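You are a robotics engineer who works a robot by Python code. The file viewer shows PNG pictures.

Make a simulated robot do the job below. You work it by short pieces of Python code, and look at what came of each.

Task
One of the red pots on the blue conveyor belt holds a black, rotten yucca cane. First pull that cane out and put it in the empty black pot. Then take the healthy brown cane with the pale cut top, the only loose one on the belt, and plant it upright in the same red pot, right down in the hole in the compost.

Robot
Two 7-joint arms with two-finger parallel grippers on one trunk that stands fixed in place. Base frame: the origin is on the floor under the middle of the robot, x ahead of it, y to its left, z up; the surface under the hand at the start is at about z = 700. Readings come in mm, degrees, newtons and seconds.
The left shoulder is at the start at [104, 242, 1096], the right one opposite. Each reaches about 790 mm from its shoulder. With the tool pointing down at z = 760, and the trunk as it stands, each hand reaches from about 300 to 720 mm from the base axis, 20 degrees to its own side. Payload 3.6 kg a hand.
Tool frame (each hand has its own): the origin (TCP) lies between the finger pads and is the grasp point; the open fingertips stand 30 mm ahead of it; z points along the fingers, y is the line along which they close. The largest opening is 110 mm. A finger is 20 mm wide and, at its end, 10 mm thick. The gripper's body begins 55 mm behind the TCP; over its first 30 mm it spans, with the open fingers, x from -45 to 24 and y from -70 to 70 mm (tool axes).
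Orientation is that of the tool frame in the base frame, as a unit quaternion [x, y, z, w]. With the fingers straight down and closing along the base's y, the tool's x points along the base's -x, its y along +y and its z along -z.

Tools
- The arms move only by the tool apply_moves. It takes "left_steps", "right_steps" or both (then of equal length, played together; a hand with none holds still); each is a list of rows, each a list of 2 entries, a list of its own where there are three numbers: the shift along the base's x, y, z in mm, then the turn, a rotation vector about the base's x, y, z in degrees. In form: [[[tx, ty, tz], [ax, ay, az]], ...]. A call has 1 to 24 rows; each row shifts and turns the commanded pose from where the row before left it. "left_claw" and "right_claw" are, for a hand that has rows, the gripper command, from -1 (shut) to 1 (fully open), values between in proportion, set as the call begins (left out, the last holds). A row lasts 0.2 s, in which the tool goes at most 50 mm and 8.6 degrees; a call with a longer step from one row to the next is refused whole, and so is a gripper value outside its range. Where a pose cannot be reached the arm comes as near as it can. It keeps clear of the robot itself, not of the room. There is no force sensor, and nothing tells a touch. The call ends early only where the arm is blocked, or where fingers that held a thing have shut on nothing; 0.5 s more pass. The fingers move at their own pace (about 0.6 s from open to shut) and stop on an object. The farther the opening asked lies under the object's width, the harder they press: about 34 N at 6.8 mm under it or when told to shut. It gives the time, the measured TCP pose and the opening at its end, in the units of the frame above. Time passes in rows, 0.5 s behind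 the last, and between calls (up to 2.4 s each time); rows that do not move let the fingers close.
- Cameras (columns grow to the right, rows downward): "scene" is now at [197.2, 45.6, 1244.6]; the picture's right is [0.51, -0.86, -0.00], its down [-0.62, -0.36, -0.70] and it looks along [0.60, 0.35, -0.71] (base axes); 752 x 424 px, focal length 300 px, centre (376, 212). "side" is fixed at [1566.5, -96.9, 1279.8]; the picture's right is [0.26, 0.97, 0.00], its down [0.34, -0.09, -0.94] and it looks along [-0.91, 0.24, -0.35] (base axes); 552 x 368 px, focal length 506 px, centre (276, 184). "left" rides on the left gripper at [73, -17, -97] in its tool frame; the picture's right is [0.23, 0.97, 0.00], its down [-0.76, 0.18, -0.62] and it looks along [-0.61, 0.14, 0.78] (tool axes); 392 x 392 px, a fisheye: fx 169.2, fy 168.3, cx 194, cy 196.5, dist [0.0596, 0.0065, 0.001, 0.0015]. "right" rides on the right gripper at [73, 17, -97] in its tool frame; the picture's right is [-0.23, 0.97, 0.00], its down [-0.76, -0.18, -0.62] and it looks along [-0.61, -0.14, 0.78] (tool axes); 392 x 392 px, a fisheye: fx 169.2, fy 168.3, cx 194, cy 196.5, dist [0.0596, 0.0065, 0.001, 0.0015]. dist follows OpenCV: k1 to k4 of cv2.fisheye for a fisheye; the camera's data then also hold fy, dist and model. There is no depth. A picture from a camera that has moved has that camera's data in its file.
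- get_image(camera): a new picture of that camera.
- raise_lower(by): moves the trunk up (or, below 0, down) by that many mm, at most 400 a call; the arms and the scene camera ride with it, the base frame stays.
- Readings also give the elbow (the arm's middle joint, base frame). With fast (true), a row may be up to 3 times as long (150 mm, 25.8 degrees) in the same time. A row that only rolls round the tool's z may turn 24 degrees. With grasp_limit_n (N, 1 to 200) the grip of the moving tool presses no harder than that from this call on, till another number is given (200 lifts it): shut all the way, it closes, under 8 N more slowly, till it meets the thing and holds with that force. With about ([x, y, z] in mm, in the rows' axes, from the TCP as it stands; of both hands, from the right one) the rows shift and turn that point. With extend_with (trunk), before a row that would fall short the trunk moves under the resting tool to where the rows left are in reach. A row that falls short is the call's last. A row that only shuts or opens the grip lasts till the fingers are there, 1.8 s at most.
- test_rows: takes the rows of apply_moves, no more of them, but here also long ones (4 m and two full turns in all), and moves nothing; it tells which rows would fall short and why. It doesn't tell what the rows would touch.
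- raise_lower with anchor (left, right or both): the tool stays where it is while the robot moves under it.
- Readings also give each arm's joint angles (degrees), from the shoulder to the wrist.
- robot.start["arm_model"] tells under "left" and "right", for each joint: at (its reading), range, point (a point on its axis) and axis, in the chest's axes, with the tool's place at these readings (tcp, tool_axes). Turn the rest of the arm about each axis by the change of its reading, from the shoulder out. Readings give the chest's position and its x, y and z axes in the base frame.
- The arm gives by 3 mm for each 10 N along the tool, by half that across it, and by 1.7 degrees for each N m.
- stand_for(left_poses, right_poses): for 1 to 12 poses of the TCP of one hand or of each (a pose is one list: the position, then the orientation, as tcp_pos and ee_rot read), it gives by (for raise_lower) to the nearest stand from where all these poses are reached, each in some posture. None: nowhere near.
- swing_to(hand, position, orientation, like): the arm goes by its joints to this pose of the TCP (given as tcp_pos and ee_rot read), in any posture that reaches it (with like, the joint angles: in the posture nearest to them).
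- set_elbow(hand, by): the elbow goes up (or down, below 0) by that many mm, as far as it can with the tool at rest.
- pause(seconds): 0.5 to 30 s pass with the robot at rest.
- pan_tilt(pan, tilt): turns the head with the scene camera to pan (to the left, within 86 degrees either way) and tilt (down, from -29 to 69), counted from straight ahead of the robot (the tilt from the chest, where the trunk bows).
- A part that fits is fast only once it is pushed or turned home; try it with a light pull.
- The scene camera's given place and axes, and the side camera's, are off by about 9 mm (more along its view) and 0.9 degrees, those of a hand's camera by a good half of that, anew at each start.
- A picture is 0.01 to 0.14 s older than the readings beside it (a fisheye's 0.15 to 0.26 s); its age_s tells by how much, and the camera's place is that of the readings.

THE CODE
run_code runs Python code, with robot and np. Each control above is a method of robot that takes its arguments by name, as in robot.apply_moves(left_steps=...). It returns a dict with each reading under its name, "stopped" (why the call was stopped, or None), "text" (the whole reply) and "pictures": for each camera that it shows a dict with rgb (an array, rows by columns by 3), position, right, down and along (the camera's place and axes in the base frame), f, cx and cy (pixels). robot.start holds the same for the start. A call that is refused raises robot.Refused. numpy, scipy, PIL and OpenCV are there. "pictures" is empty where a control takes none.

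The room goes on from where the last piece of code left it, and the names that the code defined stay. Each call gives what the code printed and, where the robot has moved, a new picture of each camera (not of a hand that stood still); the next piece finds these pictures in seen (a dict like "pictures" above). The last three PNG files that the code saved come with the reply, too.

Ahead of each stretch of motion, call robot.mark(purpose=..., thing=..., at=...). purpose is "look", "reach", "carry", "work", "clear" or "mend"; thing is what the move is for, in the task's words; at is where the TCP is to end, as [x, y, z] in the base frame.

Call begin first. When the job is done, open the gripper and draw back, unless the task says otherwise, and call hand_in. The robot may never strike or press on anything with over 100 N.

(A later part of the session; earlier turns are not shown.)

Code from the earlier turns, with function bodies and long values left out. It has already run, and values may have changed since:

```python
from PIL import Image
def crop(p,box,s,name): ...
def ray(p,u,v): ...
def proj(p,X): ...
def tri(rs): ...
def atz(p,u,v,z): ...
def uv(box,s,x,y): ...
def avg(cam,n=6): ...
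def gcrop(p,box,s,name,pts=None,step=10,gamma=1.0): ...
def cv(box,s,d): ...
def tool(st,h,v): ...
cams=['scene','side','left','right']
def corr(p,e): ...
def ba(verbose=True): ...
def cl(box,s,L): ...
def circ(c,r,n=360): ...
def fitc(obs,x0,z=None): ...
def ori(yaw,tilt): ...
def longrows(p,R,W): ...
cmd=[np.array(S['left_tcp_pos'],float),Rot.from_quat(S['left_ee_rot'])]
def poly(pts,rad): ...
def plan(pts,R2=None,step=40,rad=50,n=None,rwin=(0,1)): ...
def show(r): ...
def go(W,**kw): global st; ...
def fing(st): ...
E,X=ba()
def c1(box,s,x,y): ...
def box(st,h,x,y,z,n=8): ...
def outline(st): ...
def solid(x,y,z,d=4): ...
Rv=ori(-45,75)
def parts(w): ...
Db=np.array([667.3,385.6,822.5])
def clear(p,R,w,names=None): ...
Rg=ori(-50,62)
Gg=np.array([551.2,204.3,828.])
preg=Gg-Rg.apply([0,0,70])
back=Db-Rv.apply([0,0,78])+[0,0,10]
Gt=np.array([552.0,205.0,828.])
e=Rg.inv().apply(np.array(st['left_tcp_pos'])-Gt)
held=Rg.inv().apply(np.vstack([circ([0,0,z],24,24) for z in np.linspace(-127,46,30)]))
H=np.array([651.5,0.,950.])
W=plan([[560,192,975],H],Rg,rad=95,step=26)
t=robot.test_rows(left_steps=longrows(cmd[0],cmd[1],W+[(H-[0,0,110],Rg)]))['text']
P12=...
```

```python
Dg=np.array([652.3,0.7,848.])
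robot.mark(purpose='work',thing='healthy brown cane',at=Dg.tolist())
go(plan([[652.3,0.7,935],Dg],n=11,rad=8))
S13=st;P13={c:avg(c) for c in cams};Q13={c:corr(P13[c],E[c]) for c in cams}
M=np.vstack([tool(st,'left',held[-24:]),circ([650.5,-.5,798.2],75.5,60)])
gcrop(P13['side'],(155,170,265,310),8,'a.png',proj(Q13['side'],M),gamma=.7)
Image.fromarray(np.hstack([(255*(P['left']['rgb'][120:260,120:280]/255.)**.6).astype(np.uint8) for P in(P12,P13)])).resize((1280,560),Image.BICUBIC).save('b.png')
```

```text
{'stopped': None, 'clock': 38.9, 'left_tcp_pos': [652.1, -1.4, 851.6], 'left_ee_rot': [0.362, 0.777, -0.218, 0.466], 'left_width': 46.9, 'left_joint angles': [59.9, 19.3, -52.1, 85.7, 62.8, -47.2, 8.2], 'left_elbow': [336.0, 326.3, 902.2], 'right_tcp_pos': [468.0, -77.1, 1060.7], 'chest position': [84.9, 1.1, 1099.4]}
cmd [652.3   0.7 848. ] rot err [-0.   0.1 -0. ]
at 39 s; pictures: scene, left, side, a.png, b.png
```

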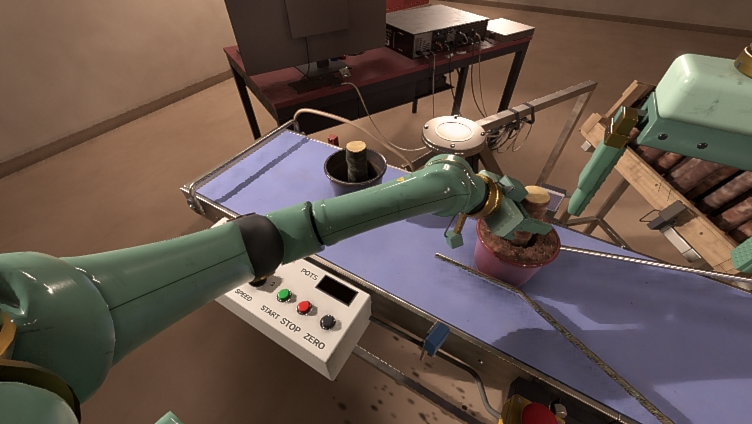

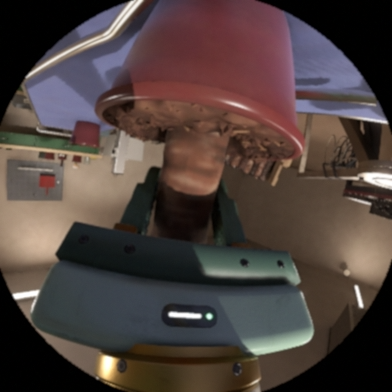

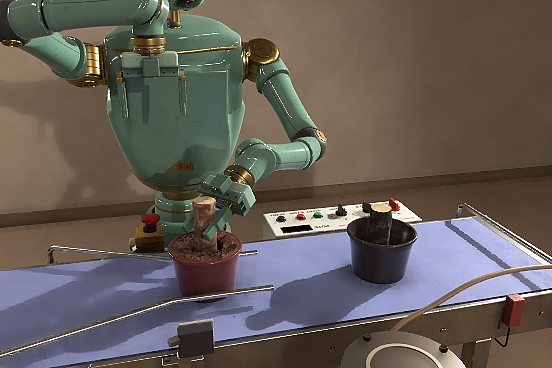

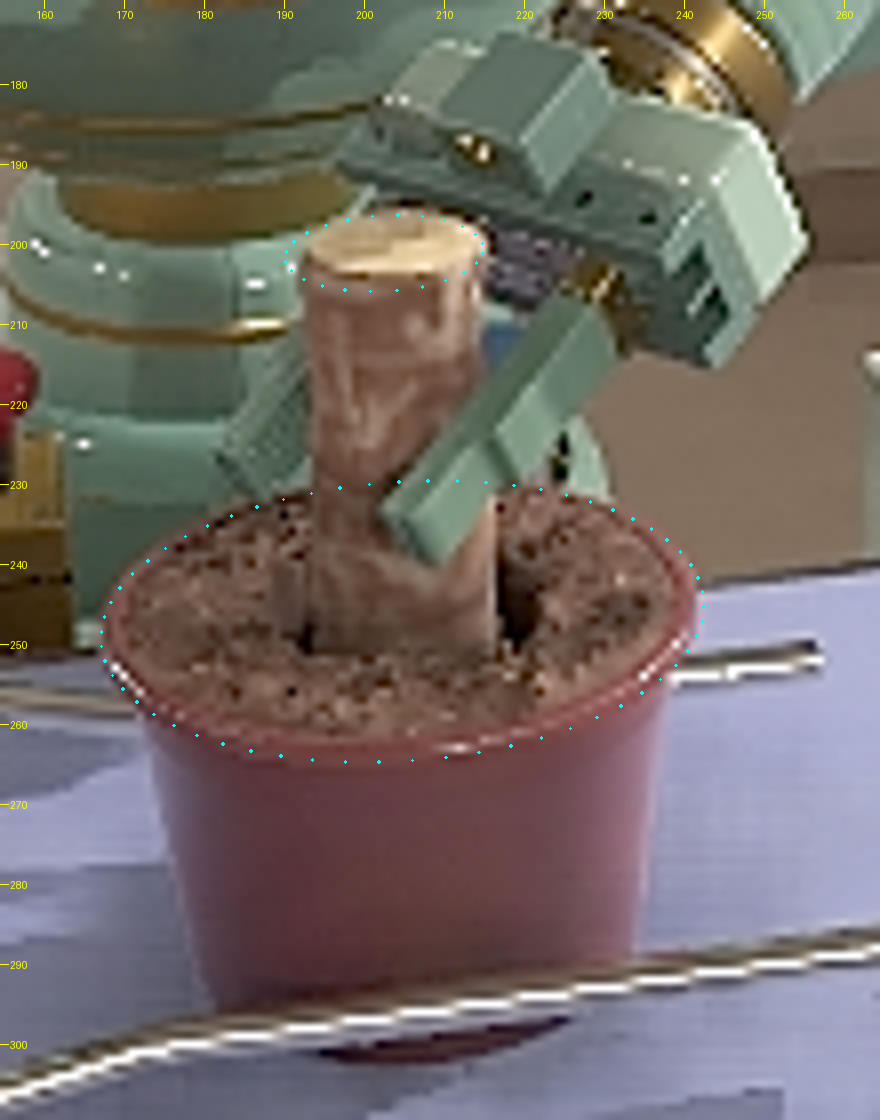

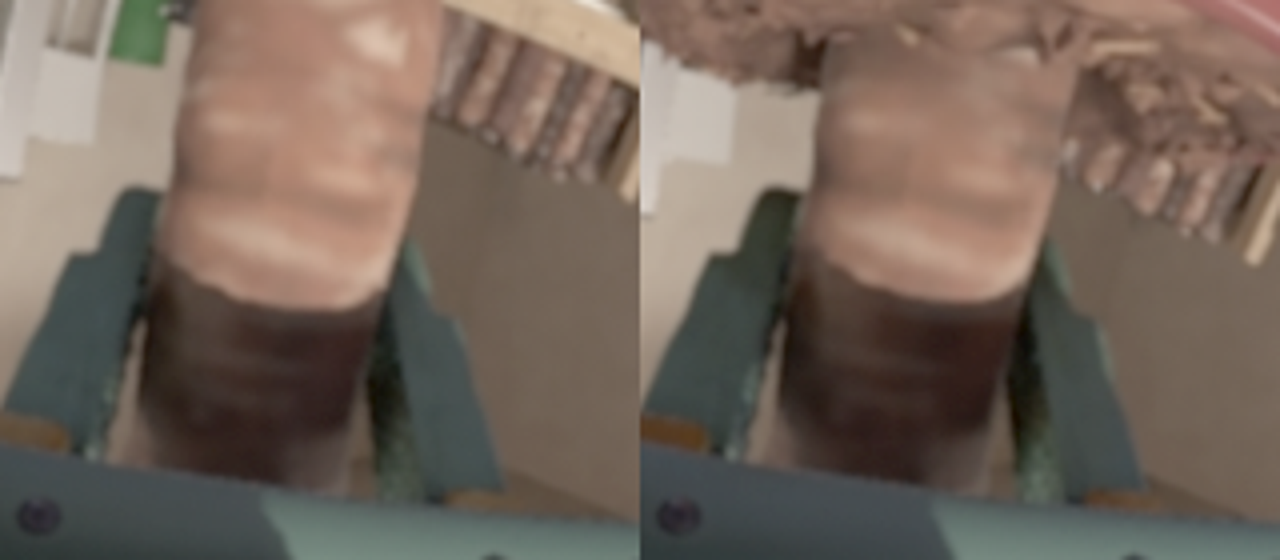

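```python
end=Dg-Rg.apply([0,0,150])+[0,0,25]
W=plan([end],n=7)
t=robot.test_rows(left_steps=longrows(cmd[0],cmd[1],W))['text'];print(t)
robot.mark(purpose='clear',thing='healthy brown cane',at=end.tolist())
go([(cmd[0],cmd[1])],left_claw=0.5)
if 'every row' in t: go(W,left_claw=1)
P14={c:avg(c) for c in cams};Q14={c:corr(P14[c],E[c]) for c in cams}
M=np.vstack([circ([651.5,0,897.6],22.5,30),circ([650.5,-.5,798.2],75.5,60),circ([674.3,377.5,798],74.6,60)])
gcrop(P14['side'],(150,170,430,320),5,'a.png',proj(Q14['side'],M),gamma=.8)
gcrop(P14['scene'],(170,130,590,350),4,'b.png',proj(Q14['scene'],M),gamma=.8,step=20)
gcrop(P14['right'],(200,145,275,225),12,'c.png',proj(Q14['right'],M),gamma=.7)
```

```text
every row is in reach
{'stopped': None, 'clock': 39.5, 'left_tcp_pos': [652.9, 0.4, 848.8], 'left_ee_rot': [0.362, 0.777, -0.218, 0.466], 'left_width': 82.9, 'left_joint angles': [59.7, 19.4, -52.2, 85.6, 62.7, -46.8, 7.8], 'left_elbow': [335.4, 323.8, 895.9], 'right_tcp_pos': [468.1, -76.9, 1059.9], 'chest position': [85.6, -0.7, 1100.0]}
cmd [652.3   0.7 848. ] rot err [-0.   0.1 -0. ]
{'stopped': None, 'clock': 41.3, 'left_tcp_pos': [567.2, 101.5, 944.1], 'left_ee_rot': [0.362, 0.777, -0.218, 0.466], 'left_width': 109.8, 'left_joint angles': [57.0, 42.8, -43.6, 118.1, 73.6, -60.1, 23.6], 'left_elbow': [288.6, 435.5, 934.4], 'right_tcp_pos': [468.2, -76.8, 1059.7], 'chest position': [85.0, -0.6, 1100.1]}
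cmd [567.2 102.2 943.4] rot err [-0.   0.1 -0. ]
at 41 s; pictures: scene, left, side, a.png, b.png, c.png
```

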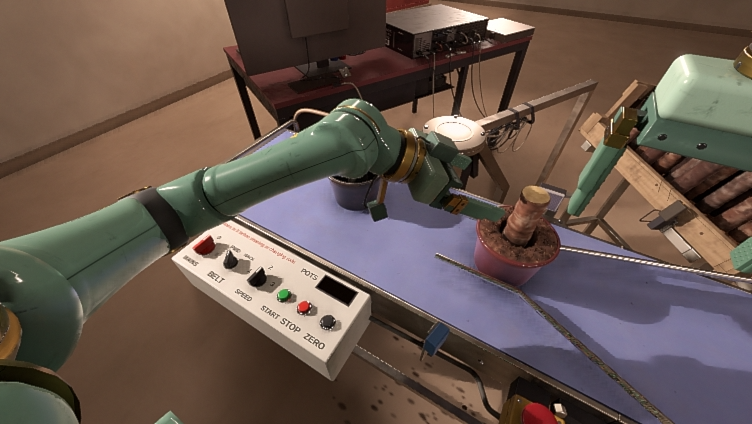

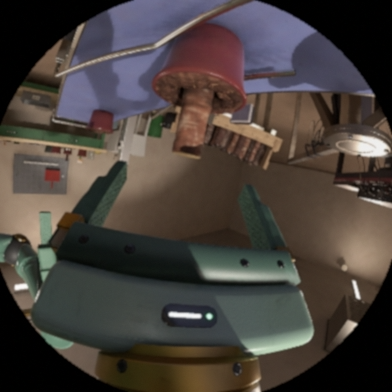

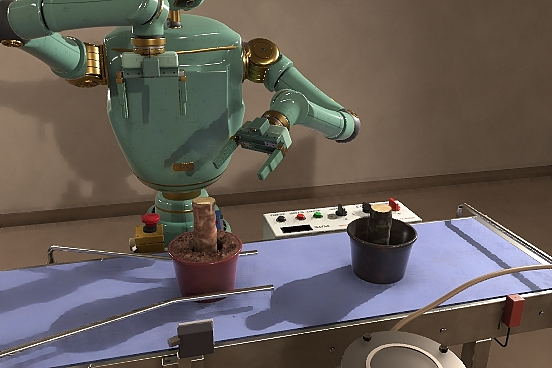

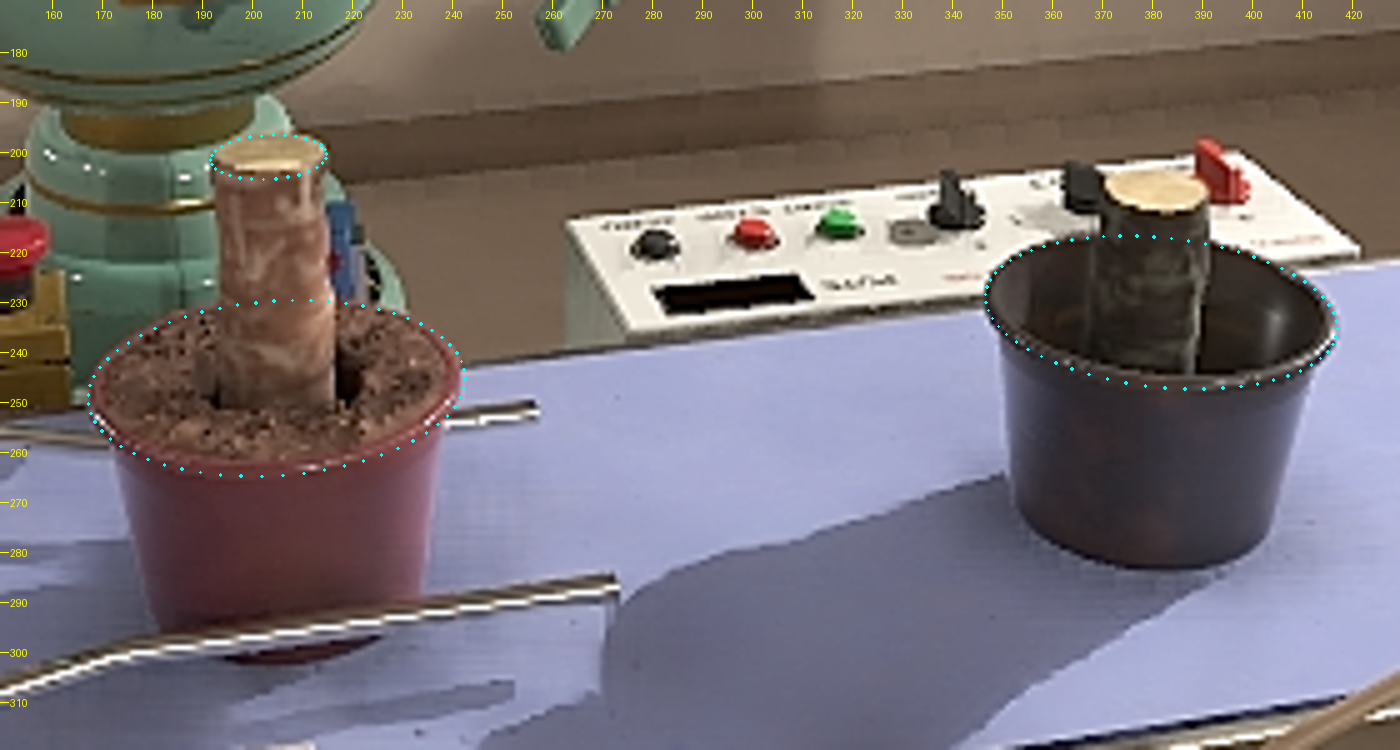

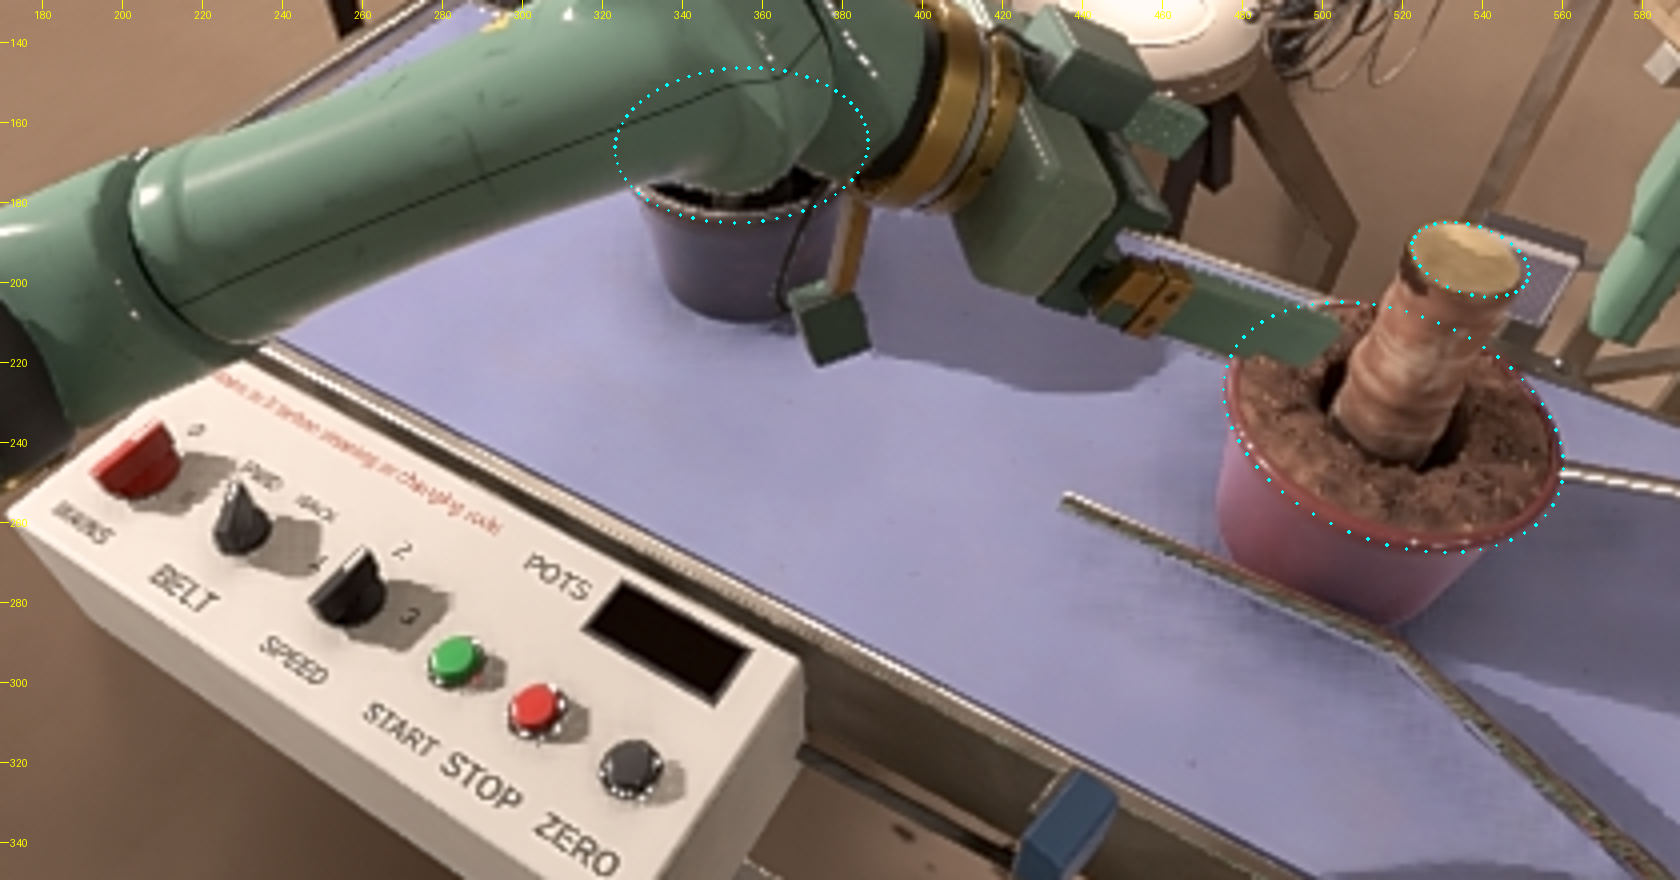

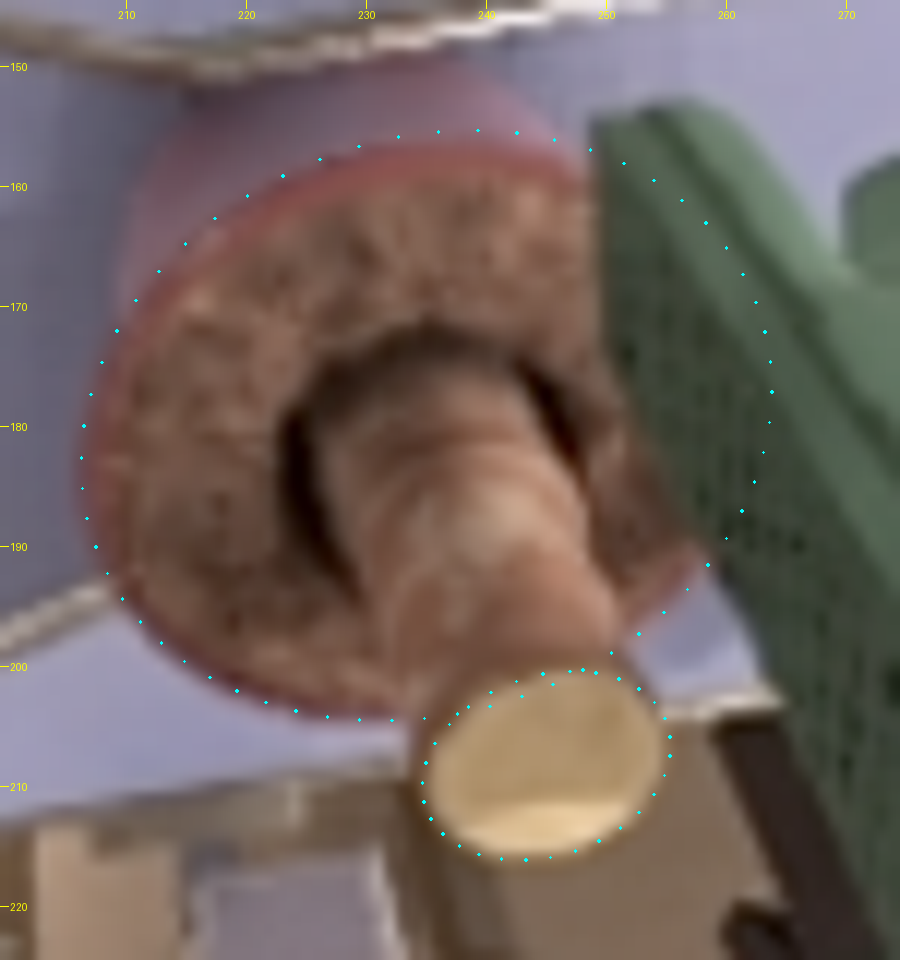

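Request:
hand_in()

```text
Handed in.
```

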